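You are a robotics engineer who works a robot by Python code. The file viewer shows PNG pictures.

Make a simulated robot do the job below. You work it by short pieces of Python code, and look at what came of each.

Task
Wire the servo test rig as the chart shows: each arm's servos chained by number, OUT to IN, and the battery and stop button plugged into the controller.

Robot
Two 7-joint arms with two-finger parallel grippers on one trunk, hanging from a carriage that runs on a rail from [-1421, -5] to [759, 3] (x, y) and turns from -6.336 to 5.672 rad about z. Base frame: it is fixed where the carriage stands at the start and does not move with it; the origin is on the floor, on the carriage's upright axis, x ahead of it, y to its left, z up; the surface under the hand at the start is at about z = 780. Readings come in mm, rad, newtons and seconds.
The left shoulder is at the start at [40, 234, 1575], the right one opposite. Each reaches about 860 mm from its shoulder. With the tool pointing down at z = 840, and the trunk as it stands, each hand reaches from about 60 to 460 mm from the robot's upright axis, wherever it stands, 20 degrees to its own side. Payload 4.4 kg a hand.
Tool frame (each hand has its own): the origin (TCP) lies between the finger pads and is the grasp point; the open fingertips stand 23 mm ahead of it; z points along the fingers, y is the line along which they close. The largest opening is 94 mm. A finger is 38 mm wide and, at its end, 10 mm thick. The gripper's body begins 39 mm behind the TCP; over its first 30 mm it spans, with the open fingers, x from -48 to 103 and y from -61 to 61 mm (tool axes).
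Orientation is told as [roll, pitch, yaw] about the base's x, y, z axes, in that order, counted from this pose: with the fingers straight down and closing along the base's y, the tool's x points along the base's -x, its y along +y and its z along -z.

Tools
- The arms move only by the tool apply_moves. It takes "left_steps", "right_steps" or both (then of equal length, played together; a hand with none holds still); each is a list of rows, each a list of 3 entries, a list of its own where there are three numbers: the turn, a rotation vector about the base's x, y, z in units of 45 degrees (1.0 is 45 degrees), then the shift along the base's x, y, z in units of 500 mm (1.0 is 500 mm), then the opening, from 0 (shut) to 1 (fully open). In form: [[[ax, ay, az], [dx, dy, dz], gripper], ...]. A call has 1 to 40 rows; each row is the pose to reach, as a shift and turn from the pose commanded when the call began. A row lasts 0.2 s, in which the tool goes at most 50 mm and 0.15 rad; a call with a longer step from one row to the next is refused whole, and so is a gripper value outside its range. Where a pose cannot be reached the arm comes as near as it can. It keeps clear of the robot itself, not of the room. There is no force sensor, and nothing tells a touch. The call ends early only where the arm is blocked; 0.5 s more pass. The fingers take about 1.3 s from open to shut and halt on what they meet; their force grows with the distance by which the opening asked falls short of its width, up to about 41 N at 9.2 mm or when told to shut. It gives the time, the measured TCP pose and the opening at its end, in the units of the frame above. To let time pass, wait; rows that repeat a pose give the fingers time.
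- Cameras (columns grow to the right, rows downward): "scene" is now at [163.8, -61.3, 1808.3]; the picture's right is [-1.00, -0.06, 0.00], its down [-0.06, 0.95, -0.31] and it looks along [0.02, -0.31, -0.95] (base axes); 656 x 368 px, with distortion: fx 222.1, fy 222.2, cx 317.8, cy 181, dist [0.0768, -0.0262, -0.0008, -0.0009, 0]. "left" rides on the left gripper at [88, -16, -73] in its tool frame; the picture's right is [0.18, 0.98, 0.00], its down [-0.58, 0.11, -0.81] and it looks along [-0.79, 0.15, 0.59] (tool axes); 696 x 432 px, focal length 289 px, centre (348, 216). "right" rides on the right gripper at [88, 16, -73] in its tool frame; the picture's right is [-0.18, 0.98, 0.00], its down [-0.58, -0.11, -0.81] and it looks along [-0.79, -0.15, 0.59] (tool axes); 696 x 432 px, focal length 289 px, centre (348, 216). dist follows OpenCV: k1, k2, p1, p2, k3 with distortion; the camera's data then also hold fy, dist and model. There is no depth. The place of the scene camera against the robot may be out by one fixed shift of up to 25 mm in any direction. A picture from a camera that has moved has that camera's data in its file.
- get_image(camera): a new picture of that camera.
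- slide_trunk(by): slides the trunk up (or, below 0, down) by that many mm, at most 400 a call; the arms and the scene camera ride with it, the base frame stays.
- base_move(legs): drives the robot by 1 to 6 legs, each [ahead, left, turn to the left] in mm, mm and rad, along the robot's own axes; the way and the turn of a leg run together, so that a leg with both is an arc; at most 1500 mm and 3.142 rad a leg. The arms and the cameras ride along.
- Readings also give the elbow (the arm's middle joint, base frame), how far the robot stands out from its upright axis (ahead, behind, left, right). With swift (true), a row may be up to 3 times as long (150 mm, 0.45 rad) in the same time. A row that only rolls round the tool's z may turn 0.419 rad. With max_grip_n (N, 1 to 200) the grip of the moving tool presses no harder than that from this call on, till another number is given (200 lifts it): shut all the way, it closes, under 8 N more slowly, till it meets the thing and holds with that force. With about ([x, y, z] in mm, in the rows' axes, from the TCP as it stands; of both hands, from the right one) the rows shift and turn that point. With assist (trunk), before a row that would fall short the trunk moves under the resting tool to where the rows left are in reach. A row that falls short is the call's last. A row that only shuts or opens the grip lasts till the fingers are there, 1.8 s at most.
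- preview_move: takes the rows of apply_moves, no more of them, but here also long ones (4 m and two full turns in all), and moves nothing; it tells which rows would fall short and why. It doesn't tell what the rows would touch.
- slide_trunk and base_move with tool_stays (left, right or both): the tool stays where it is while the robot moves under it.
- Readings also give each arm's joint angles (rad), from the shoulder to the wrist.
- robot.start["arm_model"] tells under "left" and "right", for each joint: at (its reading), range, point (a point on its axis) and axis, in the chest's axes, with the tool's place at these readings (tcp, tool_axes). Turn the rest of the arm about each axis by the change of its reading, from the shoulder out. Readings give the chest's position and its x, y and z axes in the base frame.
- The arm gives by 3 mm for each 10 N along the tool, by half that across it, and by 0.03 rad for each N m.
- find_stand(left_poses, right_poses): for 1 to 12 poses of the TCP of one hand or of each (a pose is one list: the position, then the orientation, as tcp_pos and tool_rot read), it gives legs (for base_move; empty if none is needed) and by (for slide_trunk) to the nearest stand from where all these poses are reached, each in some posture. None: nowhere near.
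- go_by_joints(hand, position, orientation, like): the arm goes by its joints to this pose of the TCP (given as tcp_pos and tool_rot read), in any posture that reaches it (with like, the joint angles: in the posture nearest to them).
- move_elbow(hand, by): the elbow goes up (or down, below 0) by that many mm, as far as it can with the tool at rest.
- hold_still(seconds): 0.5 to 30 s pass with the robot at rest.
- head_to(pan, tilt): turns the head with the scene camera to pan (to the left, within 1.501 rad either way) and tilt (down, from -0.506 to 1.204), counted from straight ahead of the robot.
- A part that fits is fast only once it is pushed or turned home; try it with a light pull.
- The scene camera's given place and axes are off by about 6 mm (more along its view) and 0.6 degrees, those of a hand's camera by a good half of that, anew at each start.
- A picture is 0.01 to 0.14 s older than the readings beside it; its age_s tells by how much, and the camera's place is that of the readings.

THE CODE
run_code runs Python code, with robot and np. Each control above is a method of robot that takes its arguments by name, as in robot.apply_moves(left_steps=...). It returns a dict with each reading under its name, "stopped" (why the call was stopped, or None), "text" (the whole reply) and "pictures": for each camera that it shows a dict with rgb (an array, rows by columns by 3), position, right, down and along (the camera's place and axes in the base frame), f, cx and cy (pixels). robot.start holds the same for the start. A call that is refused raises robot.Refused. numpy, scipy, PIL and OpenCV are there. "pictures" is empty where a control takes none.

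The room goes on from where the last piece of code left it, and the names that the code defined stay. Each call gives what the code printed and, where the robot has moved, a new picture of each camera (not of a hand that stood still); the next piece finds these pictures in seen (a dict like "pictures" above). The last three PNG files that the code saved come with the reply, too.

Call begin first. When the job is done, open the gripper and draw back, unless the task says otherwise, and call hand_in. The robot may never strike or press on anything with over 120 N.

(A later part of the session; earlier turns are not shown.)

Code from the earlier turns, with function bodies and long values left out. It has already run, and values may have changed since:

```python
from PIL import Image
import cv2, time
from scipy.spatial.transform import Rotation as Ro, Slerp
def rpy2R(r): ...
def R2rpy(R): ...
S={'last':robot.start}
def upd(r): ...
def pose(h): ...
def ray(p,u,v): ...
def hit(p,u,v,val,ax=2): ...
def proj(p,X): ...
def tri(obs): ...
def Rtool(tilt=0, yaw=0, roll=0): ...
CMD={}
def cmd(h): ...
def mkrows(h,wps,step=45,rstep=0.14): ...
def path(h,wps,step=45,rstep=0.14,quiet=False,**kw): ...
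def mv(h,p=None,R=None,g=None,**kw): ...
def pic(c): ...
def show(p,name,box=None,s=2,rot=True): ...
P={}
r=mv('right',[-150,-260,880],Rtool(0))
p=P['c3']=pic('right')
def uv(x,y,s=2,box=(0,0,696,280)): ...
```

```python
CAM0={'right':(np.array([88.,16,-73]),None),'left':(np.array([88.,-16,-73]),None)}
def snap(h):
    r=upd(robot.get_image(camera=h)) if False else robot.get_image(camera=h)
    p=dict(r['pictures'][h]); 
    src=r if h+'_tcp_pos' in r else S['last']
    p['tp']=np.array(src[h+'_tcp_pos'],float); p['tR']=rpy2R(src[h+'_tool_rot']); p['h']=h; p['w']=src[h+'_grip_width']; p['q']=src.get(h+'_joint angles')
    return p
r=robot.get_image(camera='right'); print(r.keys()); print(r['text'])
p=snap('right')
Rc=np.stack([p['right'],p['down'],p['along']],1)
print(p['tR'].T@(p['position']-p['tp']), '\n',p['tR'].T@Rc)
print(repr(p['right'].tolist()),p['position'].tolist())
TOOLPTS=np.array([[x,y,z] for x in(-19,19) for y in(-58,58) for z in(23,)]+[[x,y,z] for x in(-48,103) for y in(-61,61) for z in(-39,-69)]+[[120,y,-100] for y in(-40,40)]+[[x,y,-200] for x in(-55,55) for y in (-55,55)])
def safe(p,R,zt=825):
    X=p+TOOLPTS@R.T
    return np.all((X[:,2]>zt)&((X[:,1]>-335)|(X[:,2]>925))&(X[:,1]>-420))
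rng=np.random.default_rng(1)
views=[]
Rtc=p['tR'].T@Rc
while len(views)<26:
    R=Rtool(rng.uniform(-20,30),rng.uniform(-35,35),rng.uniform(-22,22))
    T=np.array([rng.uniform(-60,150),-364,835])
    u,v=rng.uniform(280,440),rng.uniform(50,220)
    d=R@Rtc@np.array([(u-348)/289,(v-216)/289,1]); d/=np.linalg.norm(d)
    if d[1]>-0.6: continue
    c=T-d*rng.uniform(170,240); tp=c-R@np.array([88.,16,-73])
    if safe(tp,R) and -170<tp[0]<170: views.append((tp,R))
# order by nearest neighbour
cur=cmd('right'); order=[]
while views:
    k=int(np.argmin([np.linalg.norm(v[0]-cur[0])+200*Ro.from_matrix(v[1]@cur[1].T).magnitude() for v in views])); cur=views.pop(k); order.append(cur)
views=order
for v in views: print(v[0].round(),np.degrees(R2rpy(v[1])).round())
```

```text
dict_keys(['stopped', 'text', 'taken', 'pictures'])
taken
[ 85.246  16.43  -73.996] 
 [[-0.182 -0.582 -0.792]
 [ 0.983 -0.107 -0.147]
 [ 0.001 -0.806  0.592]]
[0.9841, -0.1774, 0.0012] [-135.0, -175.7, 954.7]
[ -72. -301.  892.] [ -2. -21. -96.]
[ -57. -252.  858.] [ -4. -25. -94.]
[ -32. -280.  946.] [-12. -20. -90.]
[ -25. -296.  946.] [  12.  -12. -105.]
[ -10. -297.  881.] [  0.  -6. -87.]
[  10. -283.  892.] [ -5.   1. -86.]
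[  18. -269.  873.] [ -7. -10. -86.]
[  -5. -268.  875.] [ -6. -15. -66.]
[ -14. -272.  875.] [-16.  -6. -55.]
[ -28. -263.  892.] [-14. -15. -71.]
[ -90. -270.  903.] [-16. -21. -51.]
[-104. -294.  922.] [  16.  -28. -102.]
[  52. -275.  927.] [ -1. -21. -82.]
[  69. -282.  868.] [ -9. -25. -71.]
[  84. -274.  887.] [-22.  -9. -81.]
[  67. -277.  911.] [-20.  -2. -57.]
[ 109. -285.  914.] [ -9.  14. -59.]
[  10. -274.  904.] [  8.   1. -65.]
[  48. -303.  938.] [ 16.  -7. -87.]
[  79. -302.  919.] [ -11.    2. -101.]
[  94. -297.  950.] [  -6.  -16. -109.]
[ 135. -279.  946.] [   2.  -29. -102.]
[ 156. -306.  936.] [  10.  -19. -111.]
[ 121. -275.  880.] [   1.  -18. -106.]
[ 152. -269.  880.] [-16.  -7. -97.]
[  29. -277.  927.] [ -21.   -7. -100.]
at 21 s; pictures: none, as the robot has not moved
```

```python
def camtcp(p,h='right'):
    Rc=np.stack([p['right'],p['down'],p['along']],1)
    return Rc
RTC={}
for h in('right','left'):
    p0=robot.start['pictures'][h]; RTC[h]=rpy2R(robot.start[h+'_tool_rot']).T@np.stack([p0['right'],p0['down'],p0['along']],1)
print(RTC)
def rep(h='right'):
    p=pic(h); Rc=np.stack([p['right'],p['down'],p['along']],1); R=Rc@RTC[h].T
    print('  cam->tcp',(p['position']-R@CAM0[h][0]).round(1),np.degrees(R2rpy(R)).round(2),' reading',S['last'][h+'_tcp_pos'],np.degrees(S['last'][h+'_tool_rot']).round(2), S['last']['t'])
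rep()
for i in range(3):
    upd(robot.hold_still(seconds=0.5)); rep()
for d in ([0,0,10],[10,0,0],[0,10,0],[0,-10,0],[-10,0,0],[0,0,-10]):
    mv('right',cmd('right')[0]+d); rep(); upd(robot.hold_still(seconds=0.5)); rep()
```

```text
{'right': array([[-0.183, -0.582, -0.792],
       [ 0.983, -0.108, -0.148],
       [ 0.   , -0.806,  0.592]]), 'left': array([[ 0.184, -0.582, -0.792],
       [ 0.983,  0.109,  0.148],
       [ 0.   , -0.806,  0.592]])}
  cam->tcp [-150.3 -263.5  881.4] [  0.13   0.19 -89.66]  reading [-150.8, -260.8, 880.4] [  0.17   0.17 -89.73] 20.5
  cam->tcp [-150.8 -263.7  881.4] [  0.04   0.21 -89.67]  reading [-150.8, -259.8, 879.5] [ -0.06   0.11 -89.73] 21.0
  cam->tcp [-150.7 -263.7  881.4] [  0.05   0.2  -89.67]  reading [-150.7, -259.9, 879.5] [ -0.06   0.11 -89.73] 21.5
  cam->tcp [-150.7 -263.7  881.4] [  0.05   0.2  -89.67]  reading [-150.7, -259.9, 879.5] [ -0.06   0.11 -89.73] 22.0
right t 22.7 at [-149.1 -263.3  891.7] err [ 0.9 -3.3  1.7] rerr [0.1 0.1 0.3] w 93.7
  cam->tcp [-151.8 -264.2  890.9] [  0.09   0.03 -89.76]  reading [-149.1, -263.3, 891.7] [ -0.06   0.11 -89.73] 22.7
  cam->tcp [-151.9 -263.7  891.1] [  0.09   0.05 -89.76]  reading [-149.3, -262.8, 891.9] [ -0.06   0.11 -89.73] 23.2
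right t 23.8 at [-139.  -261.7  890.5] err [ 1.  -1.7  0.5] rerr [0.2 0.1 0.2] w 93.7
  cam->tcp [-140.3 -264.   891. ] [  0.05   0.15 -89.78]  reading [-139.0, -261.7, 890.5] [ -0.06   0.23 -89.84] 23.8
  cam->tcp [-140.  -264.2  891.3] [  0.1    0.11 -89.77]  reading [-138.7, -261.9, 890.7] [ -0.06   0.11 -89.73] 24.3
right t 24.9 at [-139.3 -251.4  888.6] err [ 0.7 -1.4 -1.4] rerr [0.1 0.1 0.2] w 93.7
  cam->tcp [-140.9 -252.6  889.5] [  0.04   0.05 -89.75]  reading [-139.3, -251.4, 888.6] [ -0.06   0.11 -89.84] 24.9
  cam->tcp [-140.9 -252.7  889.5] [  0.04   0.09 -89.75]  reading [-139.3, -251.6, 888.6] [ -0.06   0.11 -89.73] 25.4
right t 26.0 at [-139.1 -262.8  888.5] err [ 0.9 -2.8 -1.5] rerr [0.2 0.1 0.2] w 93.7
  cam->tcp [-140.2 -265.6  890.4] [  0.     0.18 -89.81]  reading [-139.1, -262.8, 888.5] [ -0.06   0.23 -89.84] 26.0
  cam->tcp [-139.9 -265.4  890.5] [  0.03   0.14 -89.79]  reading [-138.9, -262.6, 888.6] [ -0.06   0.11 -89.73] 26.5
right t 27.1 at [-150.  -262.6  888.1] err [ 0.  -2.6 -1.9] rerr [ 0.1 -0.1  0.3] w 93.7
  cam->tcp [-150.2 -264.1  889.4] [  0.06   0.1  -89.7 ]  reading [-150.0, -262.6, 888.1] [  0.06   0.11 -89.73] 27.1
  cam->tcp [-150.  -264.1  889.4] [  0.03   0.14 -89.71]  reading [-149.7, -262.6, 888.1] [ -0.06   0.11 -89.73] 27.6
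right t 28.2 at [-149.6 -262.1  878. ] err [ 0.4 -2.1 -2. ] rerr [0.2 0.1 0.3] w 93.7
  cam->tcp [-149.5 -263.5  878.7] [ -0.01   0.03 -89.79]  reading [-149.6, -262.1, 878.0] [ -0.06   0.23 -89.73] 28.2
  cam->tcp [-149.2 -263.5  879.1] [ -0.01  -0.   -89.81]  reading [-149.2, -262.1, 878.4] [ -0.06   0.11 -89.73] 28.7
at 29 s; pictures: scene
```

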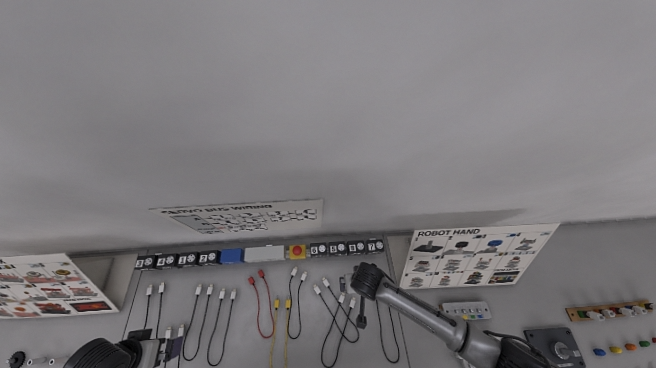

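```python
def snap(h,settle=False):
    if settle: upd(robot.hold_still(seconds=0.5))
    p=dict(pic(h)); src=S['last']
    p['tp']=np.array(src[h+'_tcp_pos'],float); p['tR']=rpy2R(src[h+'_tool_rot']); p['h']=h; p['w']=src[h+'_grip_width']; p['q']=src.get(h+'_joint angles')
    p['cp'],p['cR']=[np.array(a) for a in cmd(h)]; p['base']=src['robot x, y, heading']; p['t']=src['t']
    return p
V=[]
for tp,R in views:
    rows,_=mkrows('right',[(tp,R)])
    pv=robot.preview_move(right_steps=rows)
    if len(V)==0: print(pv)
    if 'short' in pv['text'] and 'no row' not in pv['text'].lower(): print('skip',pv['text']); continue
    mv('right',tp,R); V.append(snap('right',True))
import pickle
pickle.dump(V,open('V.pkl','wb'))
def sheet(ps,name,cols=4,s=0.5,box=(0,0,696,290)):
    ims=[Image.fromarray(p['rgb']).crop(box).rotate(180) for p in ps]
    w,h=int(ims[0].width*s),int(ims[0].height*s)
    M=Image.new('RGB',(w*cols,h*((len(ims)+cols-1)//cols)))
    for i,im in enumerate(ims): M.paste(im.resize((w,h),Image.LANCZOS),((i%cols)*w,(i//cols)*h))
    M.save(name)
if V: sheet(V,'a.png')
```

```text
{'stopped': None, 'text': 'every row is in reach', 'every row is in reach': '', 'pictures': {}}
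right t 29.8 at [ -70.4 -302.7  890.6] err [ 1.6 -2.  -1.3] rerr [ 0.2 -0.3 -0. ] w 93.7
right t 31.2 at [ -55.8 -252.9  857.4] err [ 1.  -1.1 -0.6] rerr [-0.1 -0.   0.3] w 93.7
right t 32.7 at [ -35.  -281.6  945.5] err [-3.2 -1.8 -0. ] rerr [ 0.2 -0.2  0.4] w 93.7
right t 34.4 at [ -26.6 -298.4  947.2] err [-1.6 -2.4  1. ] rerr [-0.1 -0.   0.1] w 93.7
right t 35.9 at [  -7.5 -298.7  878.2] err [ 2.1 -1.4 -3. ] rerr [0.1 0.1 0.2] w 93.7
right t 37.2 at [  11.9 -285.7  891.2] err [ 1.6 -2.4 -0.3] rerr [0.2 0.  0.1] w 93.7
right t 38.6 at [  18.  -271.9  872. ] err [ 0.3 -2.9 -1.1] rerr [ 0.  -0.2  0.1] w 93.7
right t 40.1 at [  -3.9 -270.2  874.1] err [ 1.  -2.5 -1. ] rerr [ 0.2 -0.1  0.3] w 93.7
right t 41.4 at [ -10.9 -276.7  875.2] err [ 2.8 -4.5  0.5] rerr [0.3 0.3 0.1] w 93.7
right t 42.9 at [ -28.  -267.4  891. ] err [-0.3 -4.2 -0.9] rerr [ 0.5 -0.1 -0. ] w 93.7
right t 44.4 at [ -87.1 -272.4  903.4] err [ 3.  -2.1  0.5] rerr [ 0.2 -0.1  0.1] w 93.7
right t 46.5 at [-101.9 -296.5  923.6] err [ 2.  -2.1  1.5] rerr [0.  0.2 0.3] w 93.7
right t 48.2 at [  52.5 -276.6  928.3] err [ 0.2 -1.7  1.3] rerr [0.1 0.  0.4] w 93.7
right t 49.5 at [  66.8 -285.1  868.8] err [-1.7 -2.8  0.9] rerr [-0.1 -0.   0.2] w 93.7
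right t 51.2 at [  82.3 -278.1  887.1] err [-1.5 -4.  -0.1] rerr [0.4 0.3 0.1] w 93.7
right t 52.9 at [  66.7 -279.7  910.4] err [-0.  -2.7 -0.3] rerr [0.1 0.3 0.5] w 93.7
right t 54.9 at [ 107.4 -289.5  913.7] err [-1.4 -4.2 -0.4] rerr [ 0.4 -0.   0.1] w 93.7
right t 56.7 at [  12.3 -275.2  904.7] err [ 1.9 -1.1  1.2] rerr [0.2 0.  0.1] w 93.7
right t 58.4 at [  48.  -304.8  937.9] err [ 0.3 -1.5  0.1] rerr [ 0.2 -0.1  0.3] w 93.7
right t 60.3 at [  79.1 -303.9  920.9] err [ 0.2 -1.6  2.2] rerr [ 0.4 -0.1  0.1] w 93.7
right t 61.8 at [  94.6 -297.1  950.4] err [0.2 0.  0.2] rerr [ 0.  -0.3  0.1] w 93.7
right t 63.3 at [ 135.6 -280.8  944.7] err [ 1.1 -1.5 -0.9] rerr [0.2 0.2 0.3] w 93.7
right t 64.5 at [ 154.2 -307.3  937.2] err [-1.8 -1.5  1.1] rerr [ 0.3 -0.1  0.2] w 93.7
right t 65.8 at [ 120.  -277.9  881. ] err [-0.5 -3.3  1. ] rerr [ 0.3 -0.   0.1] w 93.7
skip right hand would fall short: row 3 (row 3: the arm would meet the robot's body; short by 11.0 mm and 0.122 rad; the last pose is in reach with the trunk moved by -50.0 mm; with assist the robot looks for a place from which the rows are in reach)
right t 67.4 at [  32.  -282.8  930.1] err [ 2.5 -6.   3.1] rerr [ 0.2 -0.2  0. ] w 93.7
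at 68 s; pictures: scene, right, a.png
```

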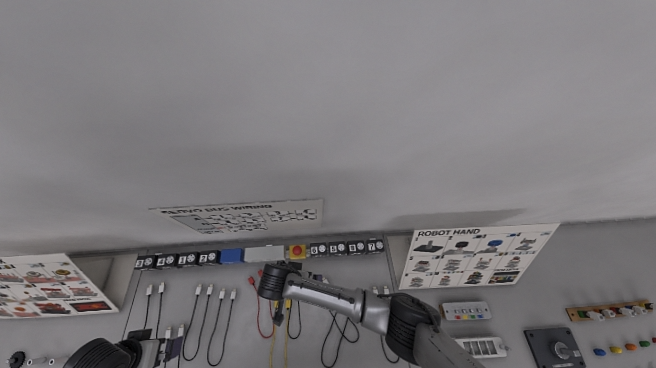

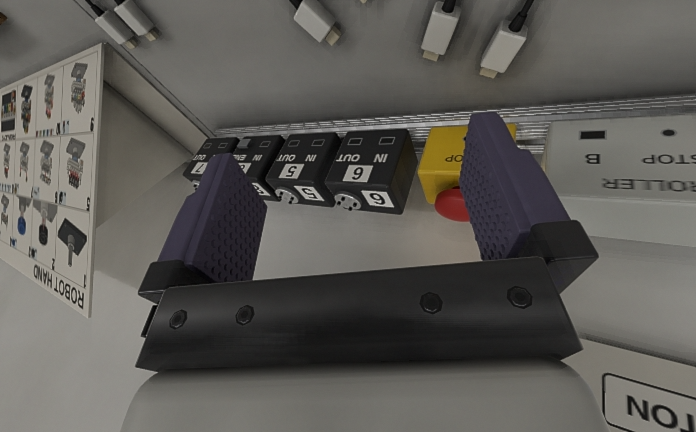

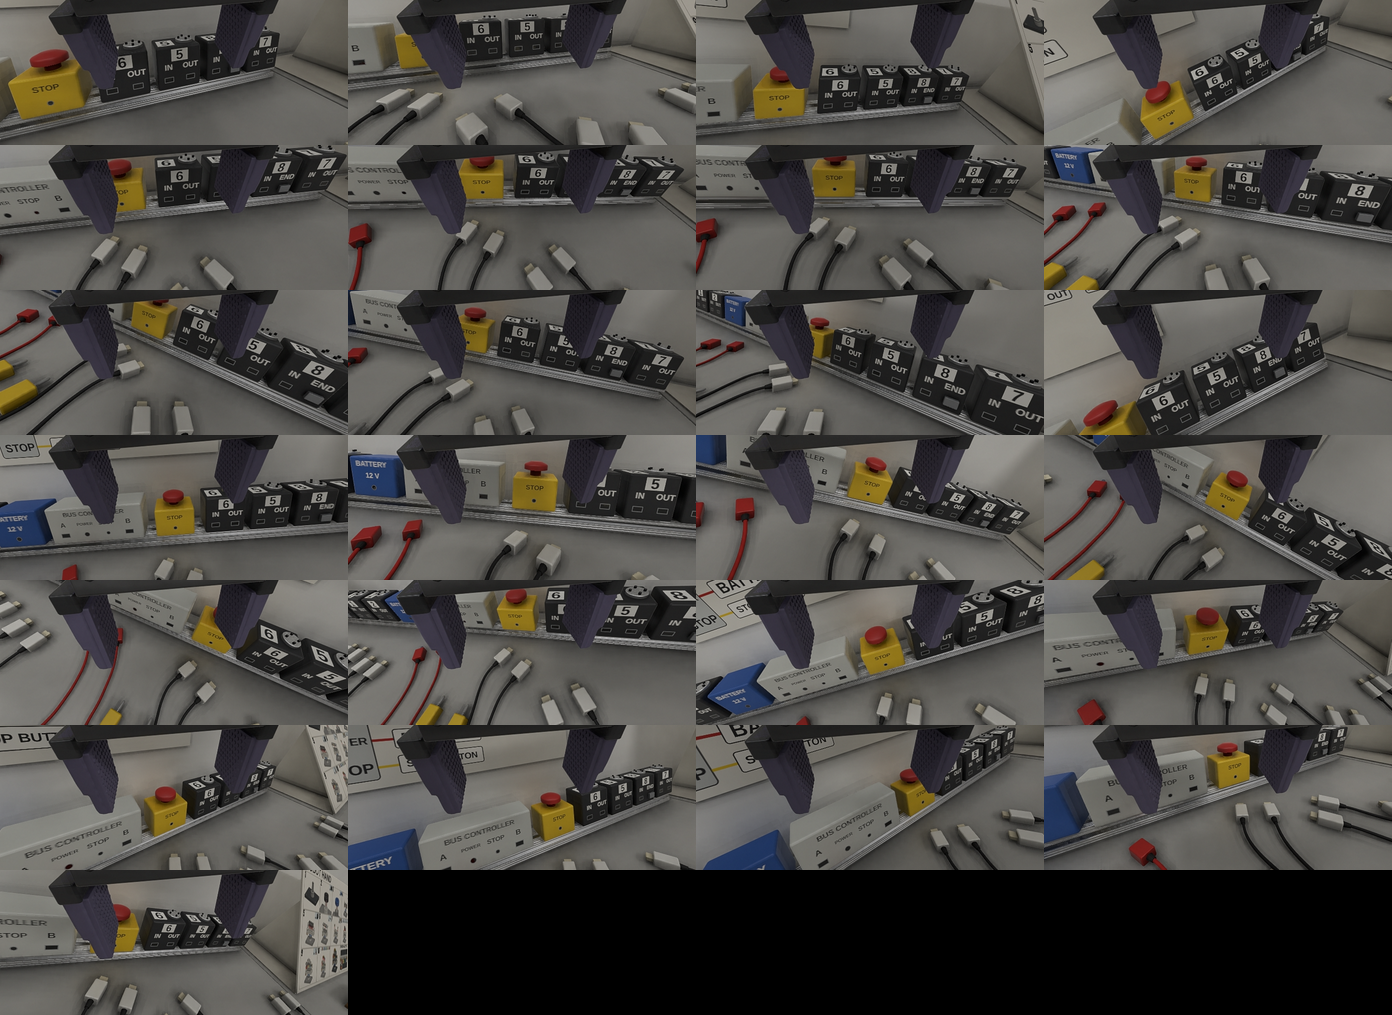

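```python
mv('right',[-20,-250,930],Rtool(10))
mv('left',[330,-110,1060],Rtool(0))
def base(dx,dturn=0):
    x,y,hd=S['last']['robot x, y, heading']
    c,s=np.cos(hd),np.sin(hd); dy=-y
    r=upd(robot.base_move(legs=[[dx*c+dy*s,-dx*s+dy*c,dturn]])); CMD.clear()
    print('base',r['robot x, y, heading'],r['right_tcp_pos'],r['left_tcp_pos'],r['t'])
    return r
base(420,0.04)
views2=[]
while len(views2)<16:
    R=Rtool(rng.uniform(-10,30),rng.uniform(-25,25),rng.uniform(-15,15))
    T=np.array([250+len(views2)*21.,-364,835])
    u,v=rng.uniform(300,440),rng.uniform(50,200)
    d=R@Rtc@np.array([(u-348)/289,(v-216)/289,1]); d/=np.linalg.norm(d)
    if d[1]>-0.6: continue
    c=T-d*rng.uniform(170,230); tp=c-R@np.array([88.,16,-73])
    if safe(tp,R) and 200<tp[0]<550: views2.append((tp,R))
V2=[]
for tp,R in views2:
    rows,_=mkrows('right',[(tp,R)])
    pv=robot.preview_move(right_steps=rows)
    if 'short' in pv['text']: print('skip',pv['text']); continue
    mv('right',tp,R); V2.append(snap('right',True))
sheet(V2,'a.png')
pickle.dump(V2,open('V2.pkl','wb'))
```

```text
right t 69.1 at [ -18.3 -253.5  930.2] err [ 1.7 -3.5  0.2] rerr [ 0.  -0.2  0.4] w 93.7
t: 70.2
left_tcp_pos: [332.4, -108.7, 1058.5]
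left_tool_rot: [0.001, -0.001, -1.57]
left_grip_width: 93.8
left_joint angles: [-1.044, 0.764, 0.065, 2.51, 0.422, -1.365, 0.618]
left_elbow: [499.8, 155.8, 1314.7]
left hand out of reach, approached as far as the arm can: row 3 (row 3: joint 4 at its end (1 is at the shoulder); short by 5.0 mm and 0.0 rad)
right_tcp_pos: [-18.5, -254.0, 930.4]
right_tool_rot: [-0.003, -0.171, -1.563]
right_grip_width: 93.7
right_joint angles: [0.295, 0.325, -1.382, 1.808, 0.183, -1.504, 1.328]
right_elbow: [-328.5, -135.8, 1130.0]
left joints allow a turn about the tool's z of: [4.363, -2.269]
trunk travel left (down, up): [-612.0, 158.0]
robot x, y, heading: [-1.1, 0.8, -1.616]
stands out: [294.0, 258.0, 578.0, 388.0]
chest position: [-0.7, 1.0, 1475.3]
chest axes: [[-0.0446, -0.999, 0.0001], [0.999, -0.0446, 0.0001], [-0.0001, 0.0001, 1.0]]
head pan, tilt: [0.0, 1.101]
left t 70.2 at [ 332.4 -108.7 1058.5] err [ 2.4  1.3 -1.5] rerr [-0.1 -0.1  0. ] w 93.8
base [408.9, 3.8, -1.576] [400.8, -252.2, 930.2] [745.2, -94.2, 1056.8] 73.0
right t 74.3 at [ 239.  -295.4  951.5] err [-0.9 -0.4  3.1] rerr [-0.1 -0.2  0.1] w 93.7
right t 75.9 at [ 259.8 -280.5  928.2] err [-2.9  0.8  1.6] rerr [-0.1  0.1 -0.2] w 93.7
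right t 77.5 at [ 276.3 -292.6  933.2] err [-0.7 -0.6  2.4] rerr [ 0.2 -0.1 -0.1] w 93.7
right t 79.6 at [ 342.6 -295.3  889.3] err [-1.2 -0.8  1. ] rerr [-0.2  0.1 -0. ] w 93.7
right t 81.0 at [ 341.7 -280.5  908.6] err [-0.2 -1.8  2.9] rerr [ 0.1 -0.2 -0.2] w 93.7
right t 82.9 at [ 329.4 -280.2  896.2] err [-0.5 -1.8  1.6] rerr [-0.2  0.   0.1] w 93.7
right t 84.7 at [ 333.  -308.1  937.2] err [ 1.2 -1.1  1.1] rerr [-0.   0.2 -0.2] w 93.7
right t 86.6 at [ 327.4 -283.3  861.5] err [-0.2  0.3  0.7] rerr [ 0.  -0.1  0.3] w 93.7
right t 88.4 at [ 416.7 -312.7  953.8] err [-4.9 -0.3  0.3] rerr [-0.   0.3  0.1] w 93.7
right t 89.9 at [ 461.7 -302.2  930.6] err [-3.4  0.6 -0.1] rerr [ 0.   0.  -0.3] w 93.7
right t 91.7 at [ 433.6 -277.6  872.7] err [0.  0.8 1.2] rerr [-0.1 -0.   0. ] w 93.7
right t 93.8 at [ 460.9 -289.4  900.8] err [-1.9 -2.9 -0.4] rerr [0.1 0.2 0.2] w 93.7
right t 95.6 at [ 489.1 -305.3  927.9] err [-1.2  0.3  1.3] rerr [ 0.1 -0.   0.2] w 93.7
right t 97.6 at [ 503.4 -276.7  898.7] err [-1.3  0.6  0.9] rerr [-0.1 -0.1  0.1] w 93.7
right t 99.1 at [ 508.8 -292.6  893.2] err [-1.5 -0.6  1.5] rerr [ 0.1 -0.2 -0. ] w 93.7
right t 100.7 at [ 546.8 -293.9  893.5] err [-1.  -0.8 -0.7] rerr [-0.   0.2 -0. ] w 93.7
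at 101 s; pictures: scene, right, left, a.png
```

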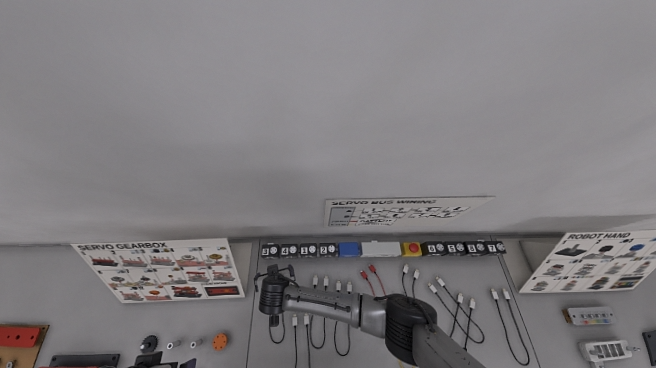

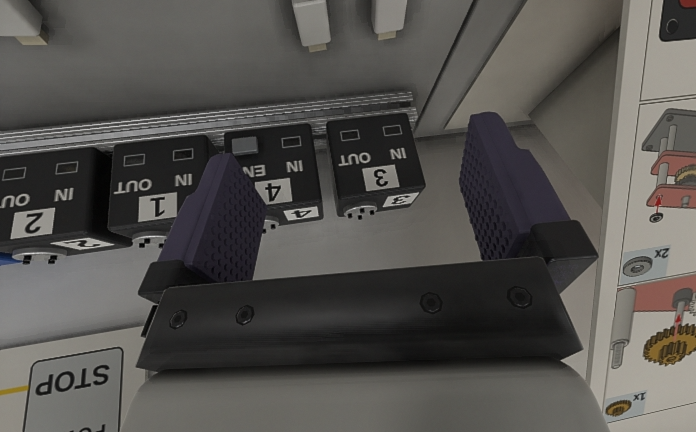

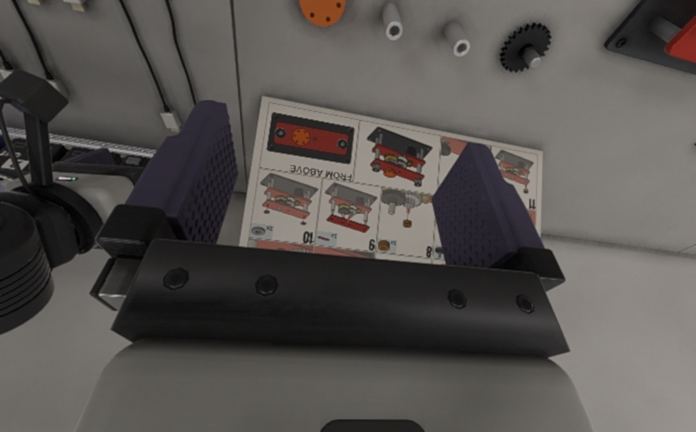

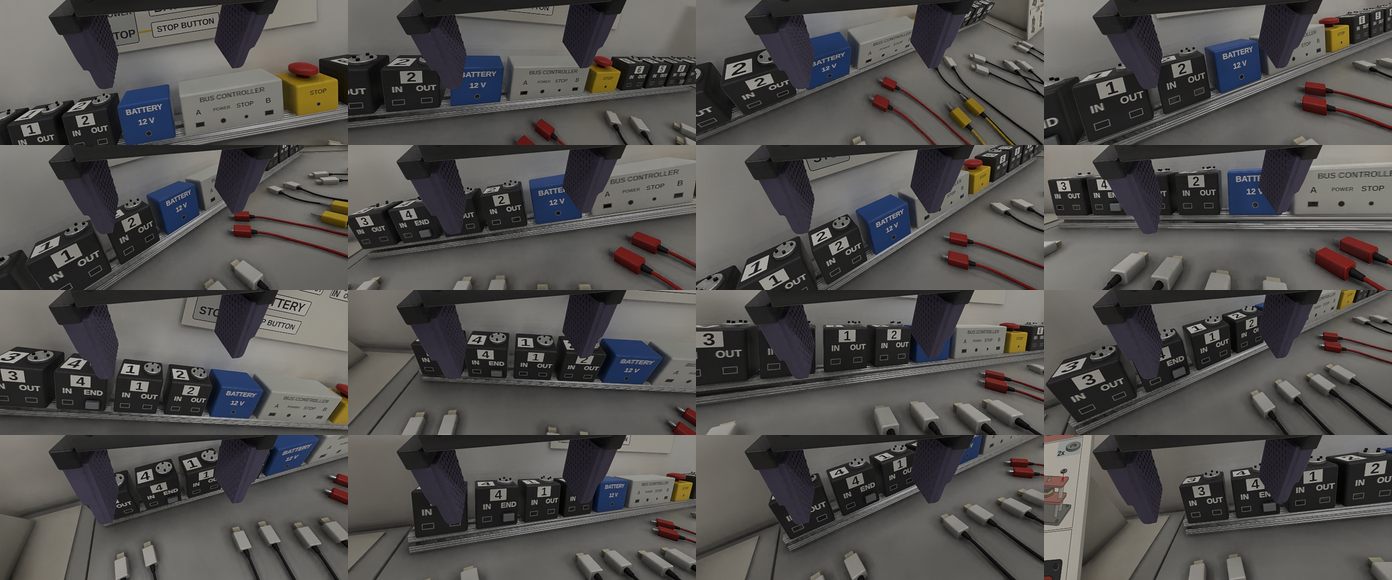

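```python
MOPEN=np.ones((432,696),np.uint8)
cv2.fillPoly(MOPEN,[np.array([(135,432),(135,290),(143,262),(160,258),(186,198),(198,188),(210,155),(232,152),(268,205),(255,280),(480,260),(458,180),(470,112),(498,111),(517,147),(532,150),(570,220),(582,221),(600,257),(610,432)])],0)
MOPEN=cv2.erode(MOPEN,np.ones((7,7),np.uint8))
def cam(p): return np.array(p['position'],float),np.stack([p['right'],p['down'],p['along']],1)
def orth(R):
    U,_,Vt=np.linalg.svd(R); return U@Vt
F=[289.,289.,347.5,215.5]
def prj(c,R,X):
    Y=(np.asarray(X,float)-c)@R
    return np.stack([F[2]+F[0]*Y[...,0]/Y[...,2],F[3]+F[1]*Y[...,1]/Y[...,2]],-1)
def rect(img,c,R,o,ex,ey,w,h,res,mask=None):
    gx,gy=np.meshgrid((np.arange(w)-(w-1)/2)/res,(np.arange(h)-(h-1)/2)/res)
    X=np.asarray(o,float)+gx[...,None]*ex+gy[...,None]*ey
    q=prj(c,R,X).astype(np.float32)
    out=cv2.remap(img,q[...,0],q[...,1],cv2.INTER_CUBIC,borderMode=cv2.BORDER_CONSTANT)
    m=cv2.remap(mask if mask is not None else np.ones(img.shape[:2],np.uint8),q[...,0],q[...,1],cv2.INTER_NEAREST,borderMode=cv2.BORDER_CONSTANT)
    m=m*(((X-c)@R)[...,2]>10)
    return out,m
EX=np.array([-1.,0,0]);EZ=np.array([0,0,-1.])
ALL=V+V2
def mosaic(views,camf,o,w,h,res,ex=EX,ey=EZ,pw=6):
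    acc=np.zeros((h,w,3));W=np.zeros((h,w))
    gx,gy=np.meshgrid((np.arange(w)-(w-1)/2)/res,(np.arange(h)-(h-1)/2)/res)
    X=np.asarray(o,float)+gx[...,None]*ex+gy[...,None]*ey; n=np.cross(ex,ey)
    for p in views:
        c,R=camf(p); im,m=rect(p['rgb'],c,R,o,ex,ey,w,h,res,p.get('mask',MOPEN))
        D=X-c; d=np.linalg.norm(D,axis=-1); z=np.maximum(D@R[:,2],20)
        wt=m*(np.abs(D@n)/z**3*1e4)**pw
        acc+=im*wt[...,None];W+=wt
    return (acc/np.maximum(W,1e-30)[...,None]).clip(0,255).astype(np.uint8)
def rigsheet(M,x0,res,name,parts=2):
    h,w=M.shape[:2]; M=M.copy()
    for x in range(-300,700,20):
        u=int(round((x0-x)*res+(w-1)/2))
        if 0<=u<w: cv2.line(M,(u,h-10),(u,h),(255,255,0),1); cv2.putText(M,str(x),(u-12,h-12),0,0.35,(255,255,0))
    Image.fromarray(np.vstack([M[:,i*w//parts:(i+1)*w//parts] for i in range(parts)])).save(name)
M=mosaic(ALL,cam,[175,-364,850],2820,330,3,pw=10)
rigsheet(M,175,3,'a.png')
```

```text
at 101 s; pictures: a.png
```

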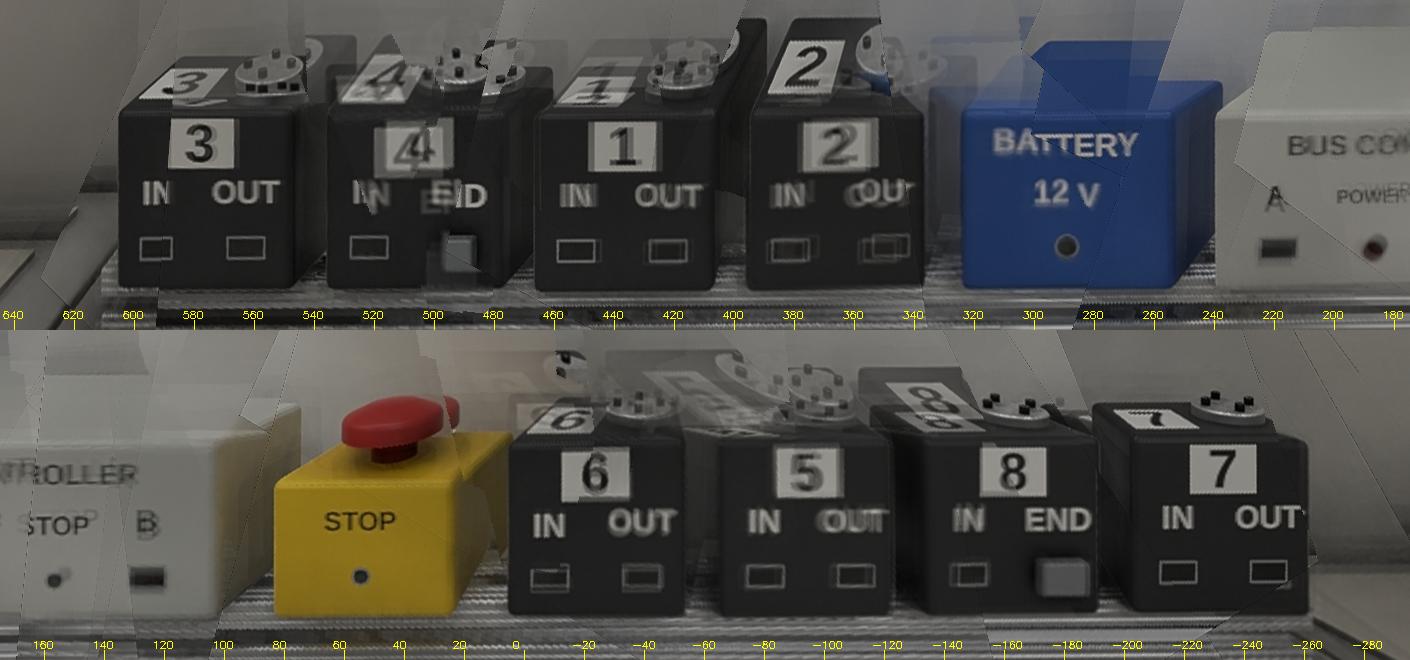

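```python
from scipy.optimize import least_squares
from scipy.sparse import lil_matrix
SX={'3':577.5,'4':506.5,'1':437,'2':366,'6':-24,'5':-95,'8':-163.5,'7':-233}
LM={}
for k,x in SX.items():
    LM[k+'num']=[np.array([x,-364,857.5]),(13,10)]
    LM[k+'tin']=[np.array([x+15,-364,841]),(8,6.5)]
    LM[k+'tout']=[np.array([x-14.5,-364,841]),(12,6.5)]
    LM[k+'in']=[np.array([x+15,-364,823]),(9,6.5)]
    if k not in '48': LM[k+'out']=[np.array([x-15,-364,823]),(9,6.5)]
for n,x,z,s in [('bt1',302,857,(13,6.5)),('bt2',278,857,(13,6.5)),('bt3',289,840.5,(13,6.5)),('bat',289,823,(7,7)),('tA',219.5,839,(7,7)),('A',219,823,(9,6.5)),('tP',186,840,(14,5)),('pow',186.5,823,(7,7)),('tS',156,840,(13,6)),('stop',156.5,823,(6,6)),('tB',125.5,840,(7,7)),('B',125.5,823,(9,6.5)),('c1',204,857,(13,6)),('c2',178,857,(13,6)),('c3',145,857,(15,6)),('tbtn',54.5,841,(14,6)),('btn',54.5,823,(6,6))]:
    LM[n]=[np.array([x,-364.,z]),s]
RES=4
def gray(p):
    if 'g' not in p: p['g']=cv2.cvtColor(p['rgb'],cv2.COLOR_RGB2GRAY).astype(np.float32)
    return p['g']
def patch(p,c,R,X,hs,pad=0):
    w,h=2*int((hs[0]+pad)*RES)+1,2*int((hs[1]+pad)*RES)+1
    return rect(gray(p),c,R,X,EX,EZ,w,h,RES,p.get('mask',MOPEN))
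def qual(c,R,X):
    D=X-c; z=D@R[:,2]
    if z<20: return 0
    q=prj(c,R,np.array([X,X+EX,X+EZ])); return np.linalg.svd(q[1:]-q[0])[1].min()
def subpix(S_):
    j,i=np.unravel_index(np.argmax(S_),S_.shape)
    if not(0<j<S_.shape[0]-1 and 0<i<S_.shape[1]-1): return None
    A=S_[j-1:j+2,i-1:i+2].astype(float)
    g=np.array([(A[1,2]-A[1,0])/2,(A[2,1]-A[0,1])/2]); hxy=(A[2,2]-A[2,0]-A[0,2]+A[0,0])/4
    H=np.array([[A[1,2]-2*A[1,1]+A[1,0],hxy],[hxy,A[2,1]-2*A[1,1]+A[0,1]]])
    d=-np.linalg.solve(H,g) if abs(np.linalg.det(H))>1e-12 else np.zeros(2)
    return np.array([i,j])+d.clip(-1,1),A[1,1]
TM={}
def matchlm(p,c,R,n,pad,thr=0.75,minq=0.6):
    X,hs=LM[n]
    if qual(c,R,X)<minq: return None
    q=prj(c,R,X)
    if not(0<q[0]<696 and 0<q[1]<300): return None
    im,m=patch(p,c,R,X,hs,pad); T=TM[n]
    S_=cv2.matchTemplate(im,T,cv2.TM_CCOEFF_NORMED); r=subpix(S_)
    if r is None or r[1]<thr: return None
    i,j=np.round(r[0]).astype(int)
    if m[j:j+T.shape[0],i:i+T.shape[1]].mean()<0.995: return None
    d=(r[0]-(np.array(S_.shape[::-1])-1)/2)/RES
    return prj(c,R,X+d[0]*EX+d[1]*EZ),r[1]
for p in ALL:
    c,R=cam(p); R=orth(R); p['c'],p['R']=c,R
    Rt=R@orth(RTC['right']).T; p['tp2']=c-Rt@CAM0['right'][0]; p['tR2']=Rt
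for n,(X,hs) in LM.items():
    best=None
    for p in ALL:
        qq=qual(p['c'],p['R'],X)
        if qq<0.6: continue
        im,m=patch(p,p['c'],p['R'],X,hs,3)
        if m.min()>0 and (best is None or qq>best[0]): best=(qq,p)
    TM[n]=patch(best[1],best[1]['c'],best[1]['R'],X,hs)[0]
names=list(LM)
def collect(pad,thr):
    O=[]
    for i,p in enumerate(ALL):
        for j,n in enumerate(names):
            r=matchlm(p,p['c'],p['R'],n,pad,thr)
            if r: O.append((i,j,*r[0]))
    return np.array(O)
HE={'t':CAM0['right'][0].copy(),'R':orth(RTC['right'])}
def ba(O,fixF=True):
    nv,nl=len(ALL),len(names); vi,li=O[:,0].astype(int),O[:,1].astype(int)
    c0=np.array([p['c'] for p in ALL]);Rr=np.array([p['R'] for p in ALL]);X0=np.array([LM[n][0] for n in names])
    tm=np.array([(p['tp']+p['tp2'])/2 for p in ALL]); Rm=np.array([orth(p['tR']+p['tR2']) for p in ALL])
    def unpack(x):
        a=x[:6*nv].reshape(nv,6); X=X0+x[6*nv:6*nv+3*nl].reshape(nl,3); g=x[6*nv+3*nl:]
        return c0+a[:,:3],Ro.from_rotvec(a[:,3:]/200).as_matrix()@Rr,X,HE['t']+g[:3],Ro.from_rotvec(g[3:6]/200).as_matrix()@HE['R'],g[6:9],g[9:12]
    def f(x):
        c,R,X,ht,hR,pl,k=unpack(x)
        Y=np.einsum('ni,nij->nj',X[li]-c[vi],R[vi]); q=Y[:,:2]/Y[:,2:]*(F[0]+k[0])+np.array(F[2:])+k[1:]
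        e=(q-O[:,2:4])/0.2; e=e/(1+(e**2).sum(1,keepdims=True)/6)**0.4
        Rt=R@hR.T; tp=c-Rt@ht
        return np.concatenate([e.ravel(),((tp-tm)/0.75).ravel(),(Ro.from_matrix(Rt@Rm.transpose(0,2,1)).as_rotvec()/0.0013).ravel(),(X[:,1]-(-364+pl[0]+pl[1]*(X[:,0]-175)/400+pl[2]*(X[:,2]-823)/30))/0.15,(ht-CAM0['right'][0])/3,k/(0.01 if fixF else np.array([1,1,1]))])
    s=least_squares(f,np.zeros(6*nv+3*nl+12),method='trf',max_nfev=25)
    c,R,X,ht,hR,pl,k=unpack(s.x)
    for i,p in enumerate(ALL): p['c'],p['R']=c[i],R[i]
    for j,n in enumerate(names): LM[n][0]=X[j]
    HE['t'],HE['R']=ht,hR; F[0]+=k[0];F[1]=F[0];F[2]+=k[1];F[3]+=k[2]
    Y=np.einsum('ni,nij->nj',X[li]-c[vi],R[vi]); e=Y[:,:2]/Y[:,2:]*F[0]+np.array(F[2:])-O[:,2:4]
    Rt=R@hR.T; tp=c-Rt@ht
    cov=np.linalg.inv(s.jac.T@s.jac); sd=np.sqrt(np.diag(cov))[-12:]
    print('n',len(O),'med px',np.median(np.linalg.norm(e,axis=1)).round(3),'ht',ht,'dR',np.degrees(Ro.from_matrix(hR@orth(RTC['right']).T).as_rotvec()),'plane',pl,'F',np.round(F,2),'\n sd',sd,'\n tp res',(tp-tm).std(0),'rot res',np.degrees(Ro.from_matrix(Rt@Rm.transpose(0,2,1)).as_rotvec()).std(0))
    return tp,Rt
t0=time.time()
O=collect(6,0.75); tp,Rt=ba(O); print(time.time()-t0)
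```

```text
n 667 med px 0.027 ht [ 89.711  15.694 -70.497] dR [-0.022 -0.086  0.343] plane [ 3.978  1.467 -0.005] F [289.  289.  347.5 215.5] 
 sd [0.395 0.406 0.506 0.125 0.159 0.128 0.374 0.325 0.062 0.01  0.01  0.01 ] 
 tp res [0.383 0.387 0.414] rot res [0.008 0.026 0.03 ]
12.168813705444336
at 101 s; pictures: none, as the robot has not moved
```

```python
def retemplate():
    for n,(X,hs) in LM.items():
        acc=0;W=0
        for p in ALL:
            qq=qual(p['c'],p['R'],X)
            if qq<0.6: continue
            im,m=patch(p,p['c'],p['R'],X,hs)
            if m.min()>0 and np.corrcoef(im.ravel(),TM[n].ravel())[0,1]>0.8: acc=acc+im*qq**4;W+=qq**4
        TM[n]=(acc/W).astype(np.float32)
retemplate(); O=collect(2,0.85); tp,Rt=ba(O,False)
retemplate(); O=collect(2,0.85); tp,Rt=ba(O,False)
for i,p in enumerate(ALL): print(i,(O[:,0]==i).sum(),(tp[i]-p['cp']).round(2),np.degrees(Ro.from_matrix(Rt[i]@p['cR'].T).as_rotvec()).round(2),(tp[i]-p['tp']).round(1),(tp[i]-p['tp2']).round(1))
cam2=lambda p:(p['c'],p['R'])
def yface(x): 
    X=np.array([LM[n][0] for n in names]); a=np.polyfit(X[:,0],X[:,1],1); return np.polyval(a,x)
print(yface(-250),yface(600))
M=mosaic(ALL,cam2,[175,yface(175),850],2820,330,3,ex=np.array([-1,-(yface(1)-yface(0)),0]),pw=6)
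rigsheet(M,175,3,'a.png')
```

```text
n 678 med px 0.023 ht [ 89.838  15.756 -70.502] dR [-0.023 -0.058  0.346] plane [ 4.004  1.521 -0.016] F [289.18 289.18 347.51 215.29] 
 sd [0.444 0.575 0.536 0.129 0.218 0.13  0.374 0.324 0.062 0.335 0.422 0.341] 
 tp res [0.385 0.39  0.412] rot res [0.008 0.027 0.03 ]
n 678 med px 0.023 ht [ 89.853  15.769 -70.503] dR [-0.023 -0.055  0.347] plane [ 4.005  1.523 -0.017] F [289.21 289.21 347.51 215.27] 
 sd [0.444 0.575 0.536 0.129 0.218 0.13  0.374 0.324 0.062 0.335 0.422 0.341] 
 tp res [0.385 0.389 0.412] rot res [0.008 0.027 0.03 ]
0 14 [ 2.34 -2.01  0.35] [ 0.24 -0.28  0.03] [ 0.4 -0.2  1.6] [ 0.2  0.8 -0.9]
1 10 [ 1.25 -2.62 -0.  ] [-0.02 -0.17  0.22] [ 0.2 -2.   0.8] [ 0.3  0.5 -0.4]
2 23 [-2.47 -3.26  0.31] [ 0.12 -0.17  0.32] [-2.1 -0.6 -0.1] [-0.3  1.5  0.7]
3 15 [-1.33 -3.01  0.34] [-0.05  0.04  0.2 ] [ 0.3 -0.6 -0.5] [-0.1  1.2  0.1]
4 19 [ 1.43 -3.   -2.13] [0.   0.09 0.08] [-0.3 -1.6  0.6] [ 0.2  1.2 -0.4]
5 19 [ 1.31 -3.74 -1.2 ] [ 0.27 -0.06  0.08] [-0.2 -0.9 -1. ] [0.2 0.7 0.1]
6 20 [ 0.24 -2.9  -0.5 ] [ 0.02 -0.17  0.09] [ 0.3 -0.5  0.7] [ 0.7  1.4 -0.4]
7 15 [-0.28 -3.51 -0.5 ] [ 0.23 -0.12  0.19] [-1.2 -1.2  0.7] [ 0.6  1.1 -0.3]
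8 12 [ 1.23 -4.63  0.78] [ 0.32  0.2  -0.05] [-1.2 -0.4  0.3] [-0.1  1.  -0.3]
9 23 [-0.22 -4.94 -0.6 ] [ 0.4  -0.04  0.01] [-0.2 -1.2  0.5] [0.5 0.1 0.5]
10 17 [ 1.97 -4.2  -0.56] [0.26 0.04 0.35] [-0.5 -1.8 -0.5] [-0.7  1.1 -1.1]
11 15 [ 1.23 -2.97  1.58] [0.09 0.07 0.23] [-0.1 -0.9 -0.5] [0.1 0.6 0.2]
12 26 [-0.48 -4.89  1.59] [ 0.12 -0.09  0.4 ] [-0.6 -0.6  0.6] [ 0.9  0.9 -0.1]
13 14 [-2.7  -4.27  1.32] [-0.   -0.02  0.13] [-0.7 -1.3  0.1] [0.5 0.5 0.4]
14 20 [-0.61 -3.37 -0.22] [0.33 0.19 0.05] [ 0.2 -0.3 -0.1] [ 0.3  1.9 -0.9]
15 18 [-0.27 -3.41 -0.04] [0.12 0.26 0.3 ] [-0.3 -0.8  0.3] [ 0.8  1.  -1. ]
16 18 [-1.22 -4.72  0.64] [0.43 0.06 0.12] [ 0.1 -0.5  1. ] [ 0.4  1.1 -0.1]
17 9 [ 1.45 -2.48  0.89] [0.17 0.06 0.1 ] [-0.4 -1.5 -0.2] [ 0.7  1.  -1.6]
18 23 [-0.05 -3.84  0.34] [ 0.23 -0.14  0.32] [-0.1 -2.1  0.4] [-0.1  1.3 -0.7]
19 9 [ 0.06 -3.23  1.84] [ 0.34 -0.19  0.14] [-0.2 -1.4 -0.4] [1.5 0.3 0.3]
20 14 [ 0.19 -1.3  -0.28] [ 0.2  -0.22  0.04] [ 0.1 -1.6 -0.2] [ 0.5  1.3 -0.1]
21 21 [ 0.36 -3.36 -0.14] [0.32 0.05 0.29] [-0.2 -1.9  0.8] [ 1.4  1.1 -0.3]
22 13 [-2.04 -2.81  1.33] [ 0.21 -0.02  0.33] [-0.2 -1.4  0.1] [0.1 2.  0.3]
23 7 [-0.32 -3.58  1.36] [ 0.34 -0.2   0.11] [-0.1 -0.2 -0.1] [1.  1.5 0.2]
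24 13 [ 2.1  -6.56  2.53] [ 0.21 -0.06 -0.09] [-0.5 -0.3 -0.6] [-0.   1.2 -0. ]
25 22 [-1.4  -0.85  1.23] [-0.14 -0.1   0.16] [-0.5 -1.6  1.7] [ 0.1  1.4 -0.3]
26 23 [-2.   -0.19  2.32] [-0.17  0.01  0.02] [ 0.1 -1.2  0.9] [ 0.4  1.1 -0.5]
27 11 [-0.33 -1.32  1.87] [ 0.15 -0.15 -0.12] [ 0.1 -1.2 -0.3] [ 0.5  1.6 -0.2]
28 16 [-1.88 -2.13  1.75] [-0.07  0.14 -0.2 ] [-0.9 -1.3  0.7] [-0.5  1.3  0.4]
29 14 [-1.34 -3.18  2.35] [ 0.09 -0.02 -0.09] [-0.9 -1.3 -0.4] [ 0.9  1.  -0.3]
30 25 [-0.94 -2.23  1.73] [-0.21  0.04  0.03] [-0.2 -0.3  0.1] [0.1 0.5 1.9]
31 9 [ 1.02 -2.3   1.1 ] [-0.18  0.25 -0.14] [-0.5 -1.2  0. ] [-0.5  1.3 -0. ]
32 22 [-0.56 -1.4   0.66] [ 0.17 -0.07  0.05] [-0.6 -1.3 -0.4] [-0.2  0.3 -0.2]
33 28 [-4.7  -0.52  0.78] [-0.03  0.14  0.1 ] [-0.1 -0.2  0.4] [-0.1  0.5 -0.9]
34 21 [-3.62 -0.47  1.14] [-0.12 -0.14 -0.22] [-0.2 -1.2  1.2] [1.6 1.1 0.3]
35 20 [-0.49 -0.53  1.22] [ 0.02 -0.03  0.06] [-0.6 -1.7  0.4] [ 0.8  0.7 -0.6]
36 13 [-2.37 -3.17 -0.08] [0.16 0.1  0.19] [-0.5 -0.3  0.3] [ 0.8  1.4 -1.4]
37 9 [-1.13 -0.73  1.09] [0.02 0.02 0.08] [-0.2 -1.2 -0.3] [-0.2  1.3 -0.5]
38 17 [-2.17 -0.44  0.14] [ 0.06 -0.15  0.13] [-0.6 -0.9 -0.6] [ 0.3  2.2 -0.7]
39 8 [-1.92 -0.72  1.56] [ 0.08 -0.05  0.04] [ 0.1 -2.1  0.3] [-0.   0.5  0.2]
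40 13 [-3.01 -1.36 -0.65] [ 0.07  0.23 -0.25] [-1.2 -0.8 -0.1] [0.8 1.1 0.1]
-361.620198719945 -358.3842862426252
at 101 s; pictures: a.png
```

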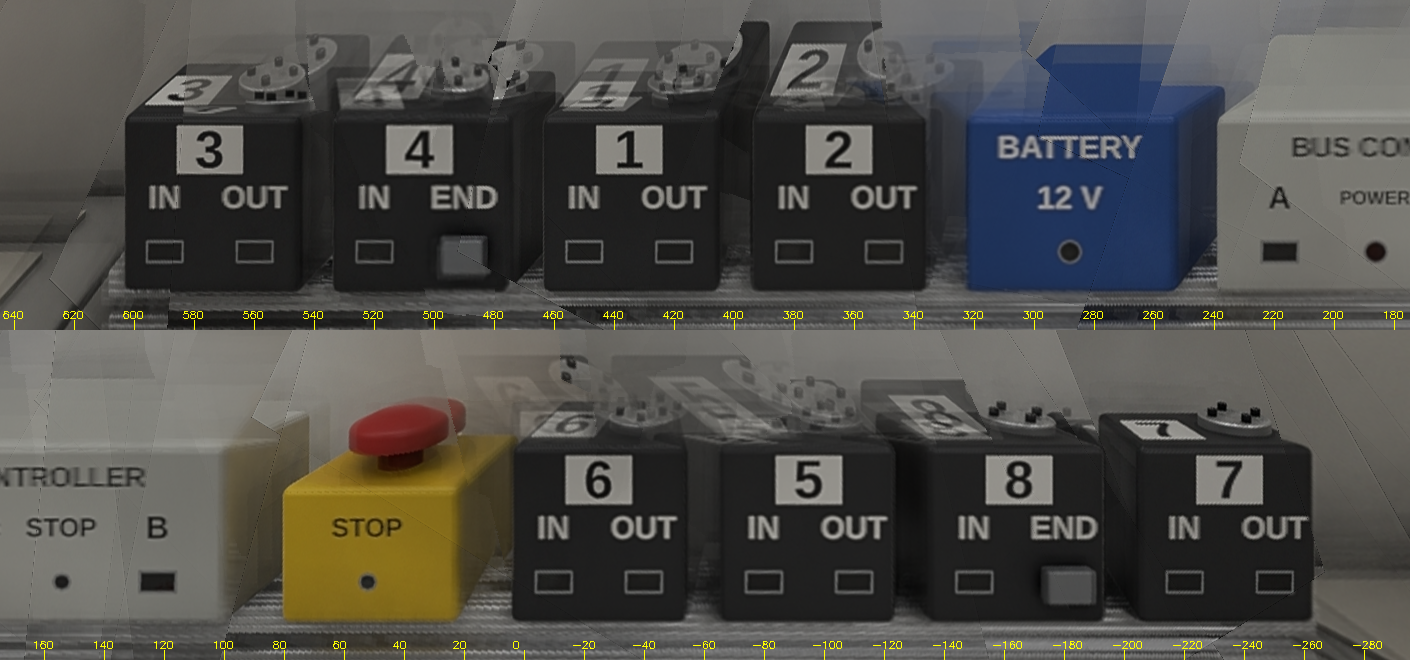

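```python
SOCK={}
exf=np.array([-1,-(yface(1)-yface(0)),0])
tiles=[]
for n in ['3in','3out','4in','1in','1out','2in','2out','bat','A','pow','stop','B','btn','6in','6out','5in','5out','8in','7in','7out']:
    X=LM[n][0].copy(); X[1]=yface(X[0])
    for it in range(2):
        M=mosaic(ALL,cam2,X,201,161,10,ex=exf,pw=3); g=cv2.cvtColor(M,cv2.COLOR_RGB2GRAY).astype(np.float32)
        T=g[::-1,::-1][25:-25,25:-25].copy(); r=subpix(cv2.matchTemplate(g,T,cv2.TM_CCOEFF_NORMED))
        d=(r[0]-25)/2/10; X=X+d[0]*exf+d[1]*EZ
    SOCK[n]=X; print(n,X.round(2),round(r[1],2)); tiles.append(M)
T=np.vstack([np.hstack(tiles[i*5:i*5+5]) for i in range(4)]); Image.fromarray(np.clip(T*1.6,0,255).astype(np.uint8)).save('a.png')
# top views
for i,(z,nm) in enumerate([(790,'b.png')]):
    M=mosaic(ALL+[],cam2,[175,-270,z],2820,420,3,ex=EX,ey=np.array([0,1.,0]),pw=14); rigsheet(M,175,3,nm)
```

```text
3in [ 590.07 -358.42  821.06] 0.99
3out [ 560.11 -358.54  821.08] 0.99
4in [ 520.16 -358.69  821.06] 1.0
Traceback (most recent call last):
  File "code15", line 10, in <module>
    d=(r[0]-25)/2/10; X=X+d[0]*exf+d[1]*EZ
       ~^^^
TypeError: 'NoneType' object is not subscriptable
at 101 s; pictures: none, as the robot has not moved
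```

```python
guess={'3in':590,'3out':560,'4in':520,'1in':450,'1out':420,'2in':380,'2out':350,'bat':288,'A':218,'pow':186,'stop':154,'B':122,'btn':52,'6in':-10,'6out':-40,'5in':-80,'5out':-110,'8in':-150,'7in':-220,'7out':-250}
tiles=[]
for n,x in guess.items():
    X=np.array([x,yface(x),821.])
    for it in range(2):
        M=mosaic(ALL,cam2,X,201,161,10,ex=exf,pw=3); g=cv2.cvtColor(M,cv2.COLOR_RGB2GRAY).astype(np.float32)
        T=g[::-1,::-1][25:-25,25:-25].copy(); r=subpix(cv2.matchTemplate(g,T,cv2.TM_CCOEFF_NORMED))
        d=(r[0]-25)/2/10; X=X+d[0]*exf+d[1]*EZ
    SOCK[n]=X; print(n,X.round(2),round(r[1],2)); tiles.append(M)
T=np.vstack([np.hstack(tiles[i*5:i*5+5]) for i in range(4)]); Image.fromarray(np.clip(T*1.6,0,255).astype(np.uint8)).save('a.png')
M=mosaic(ALL+[],cam2,[175,-270,790],2820,420,3,ex=EX,ey=np.array([0,1.,0]),pw=14); rigsheet(M,175,3,'b.png')
```

```text
3in [ 590.07 -358.42  821.06] 0.99
3out [ 560.11 -358.54  821.08] 0.99
4in [ 520.16 -358.69  821.06] 1.0
1in [ 450.23 -358.95  821.09] 0.99
1out [ 420.28 -359.07  821.01] 1.0
2in [ 380.3  -359.22  821.08] 1.0
2out [ 350.32 -359.33  821.01] 1.0
bat [ 288.35 -359.57  821.07] 0.99
A [ 218.38 -359.84  821.02] 1.0
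pow [ 186.41 -359.96  821.  ] 0.99
stop [ 154.4  -360.08  820.99] 1.0
B [ 122.42 -360.2   820.99] 1.0
btn [  52.41 -360.47  820.98] 0.99
6in [  -9.61 -360.71  820.96] 1.0
6out [ -39.63 -360.82  820.95] 1.0
5in [ -79.67 -360.97  820.96] 1.0
5out [-109.71 -361.09  820.96] 1.0
8in [-149.78 -361.24  820.94] 1.0
7in [-219.9  -361.51  820.92] 0.99
7out [-249.95 -361.62  820.92] 0.98
at 101 s; pictures: a.png, b.png
```

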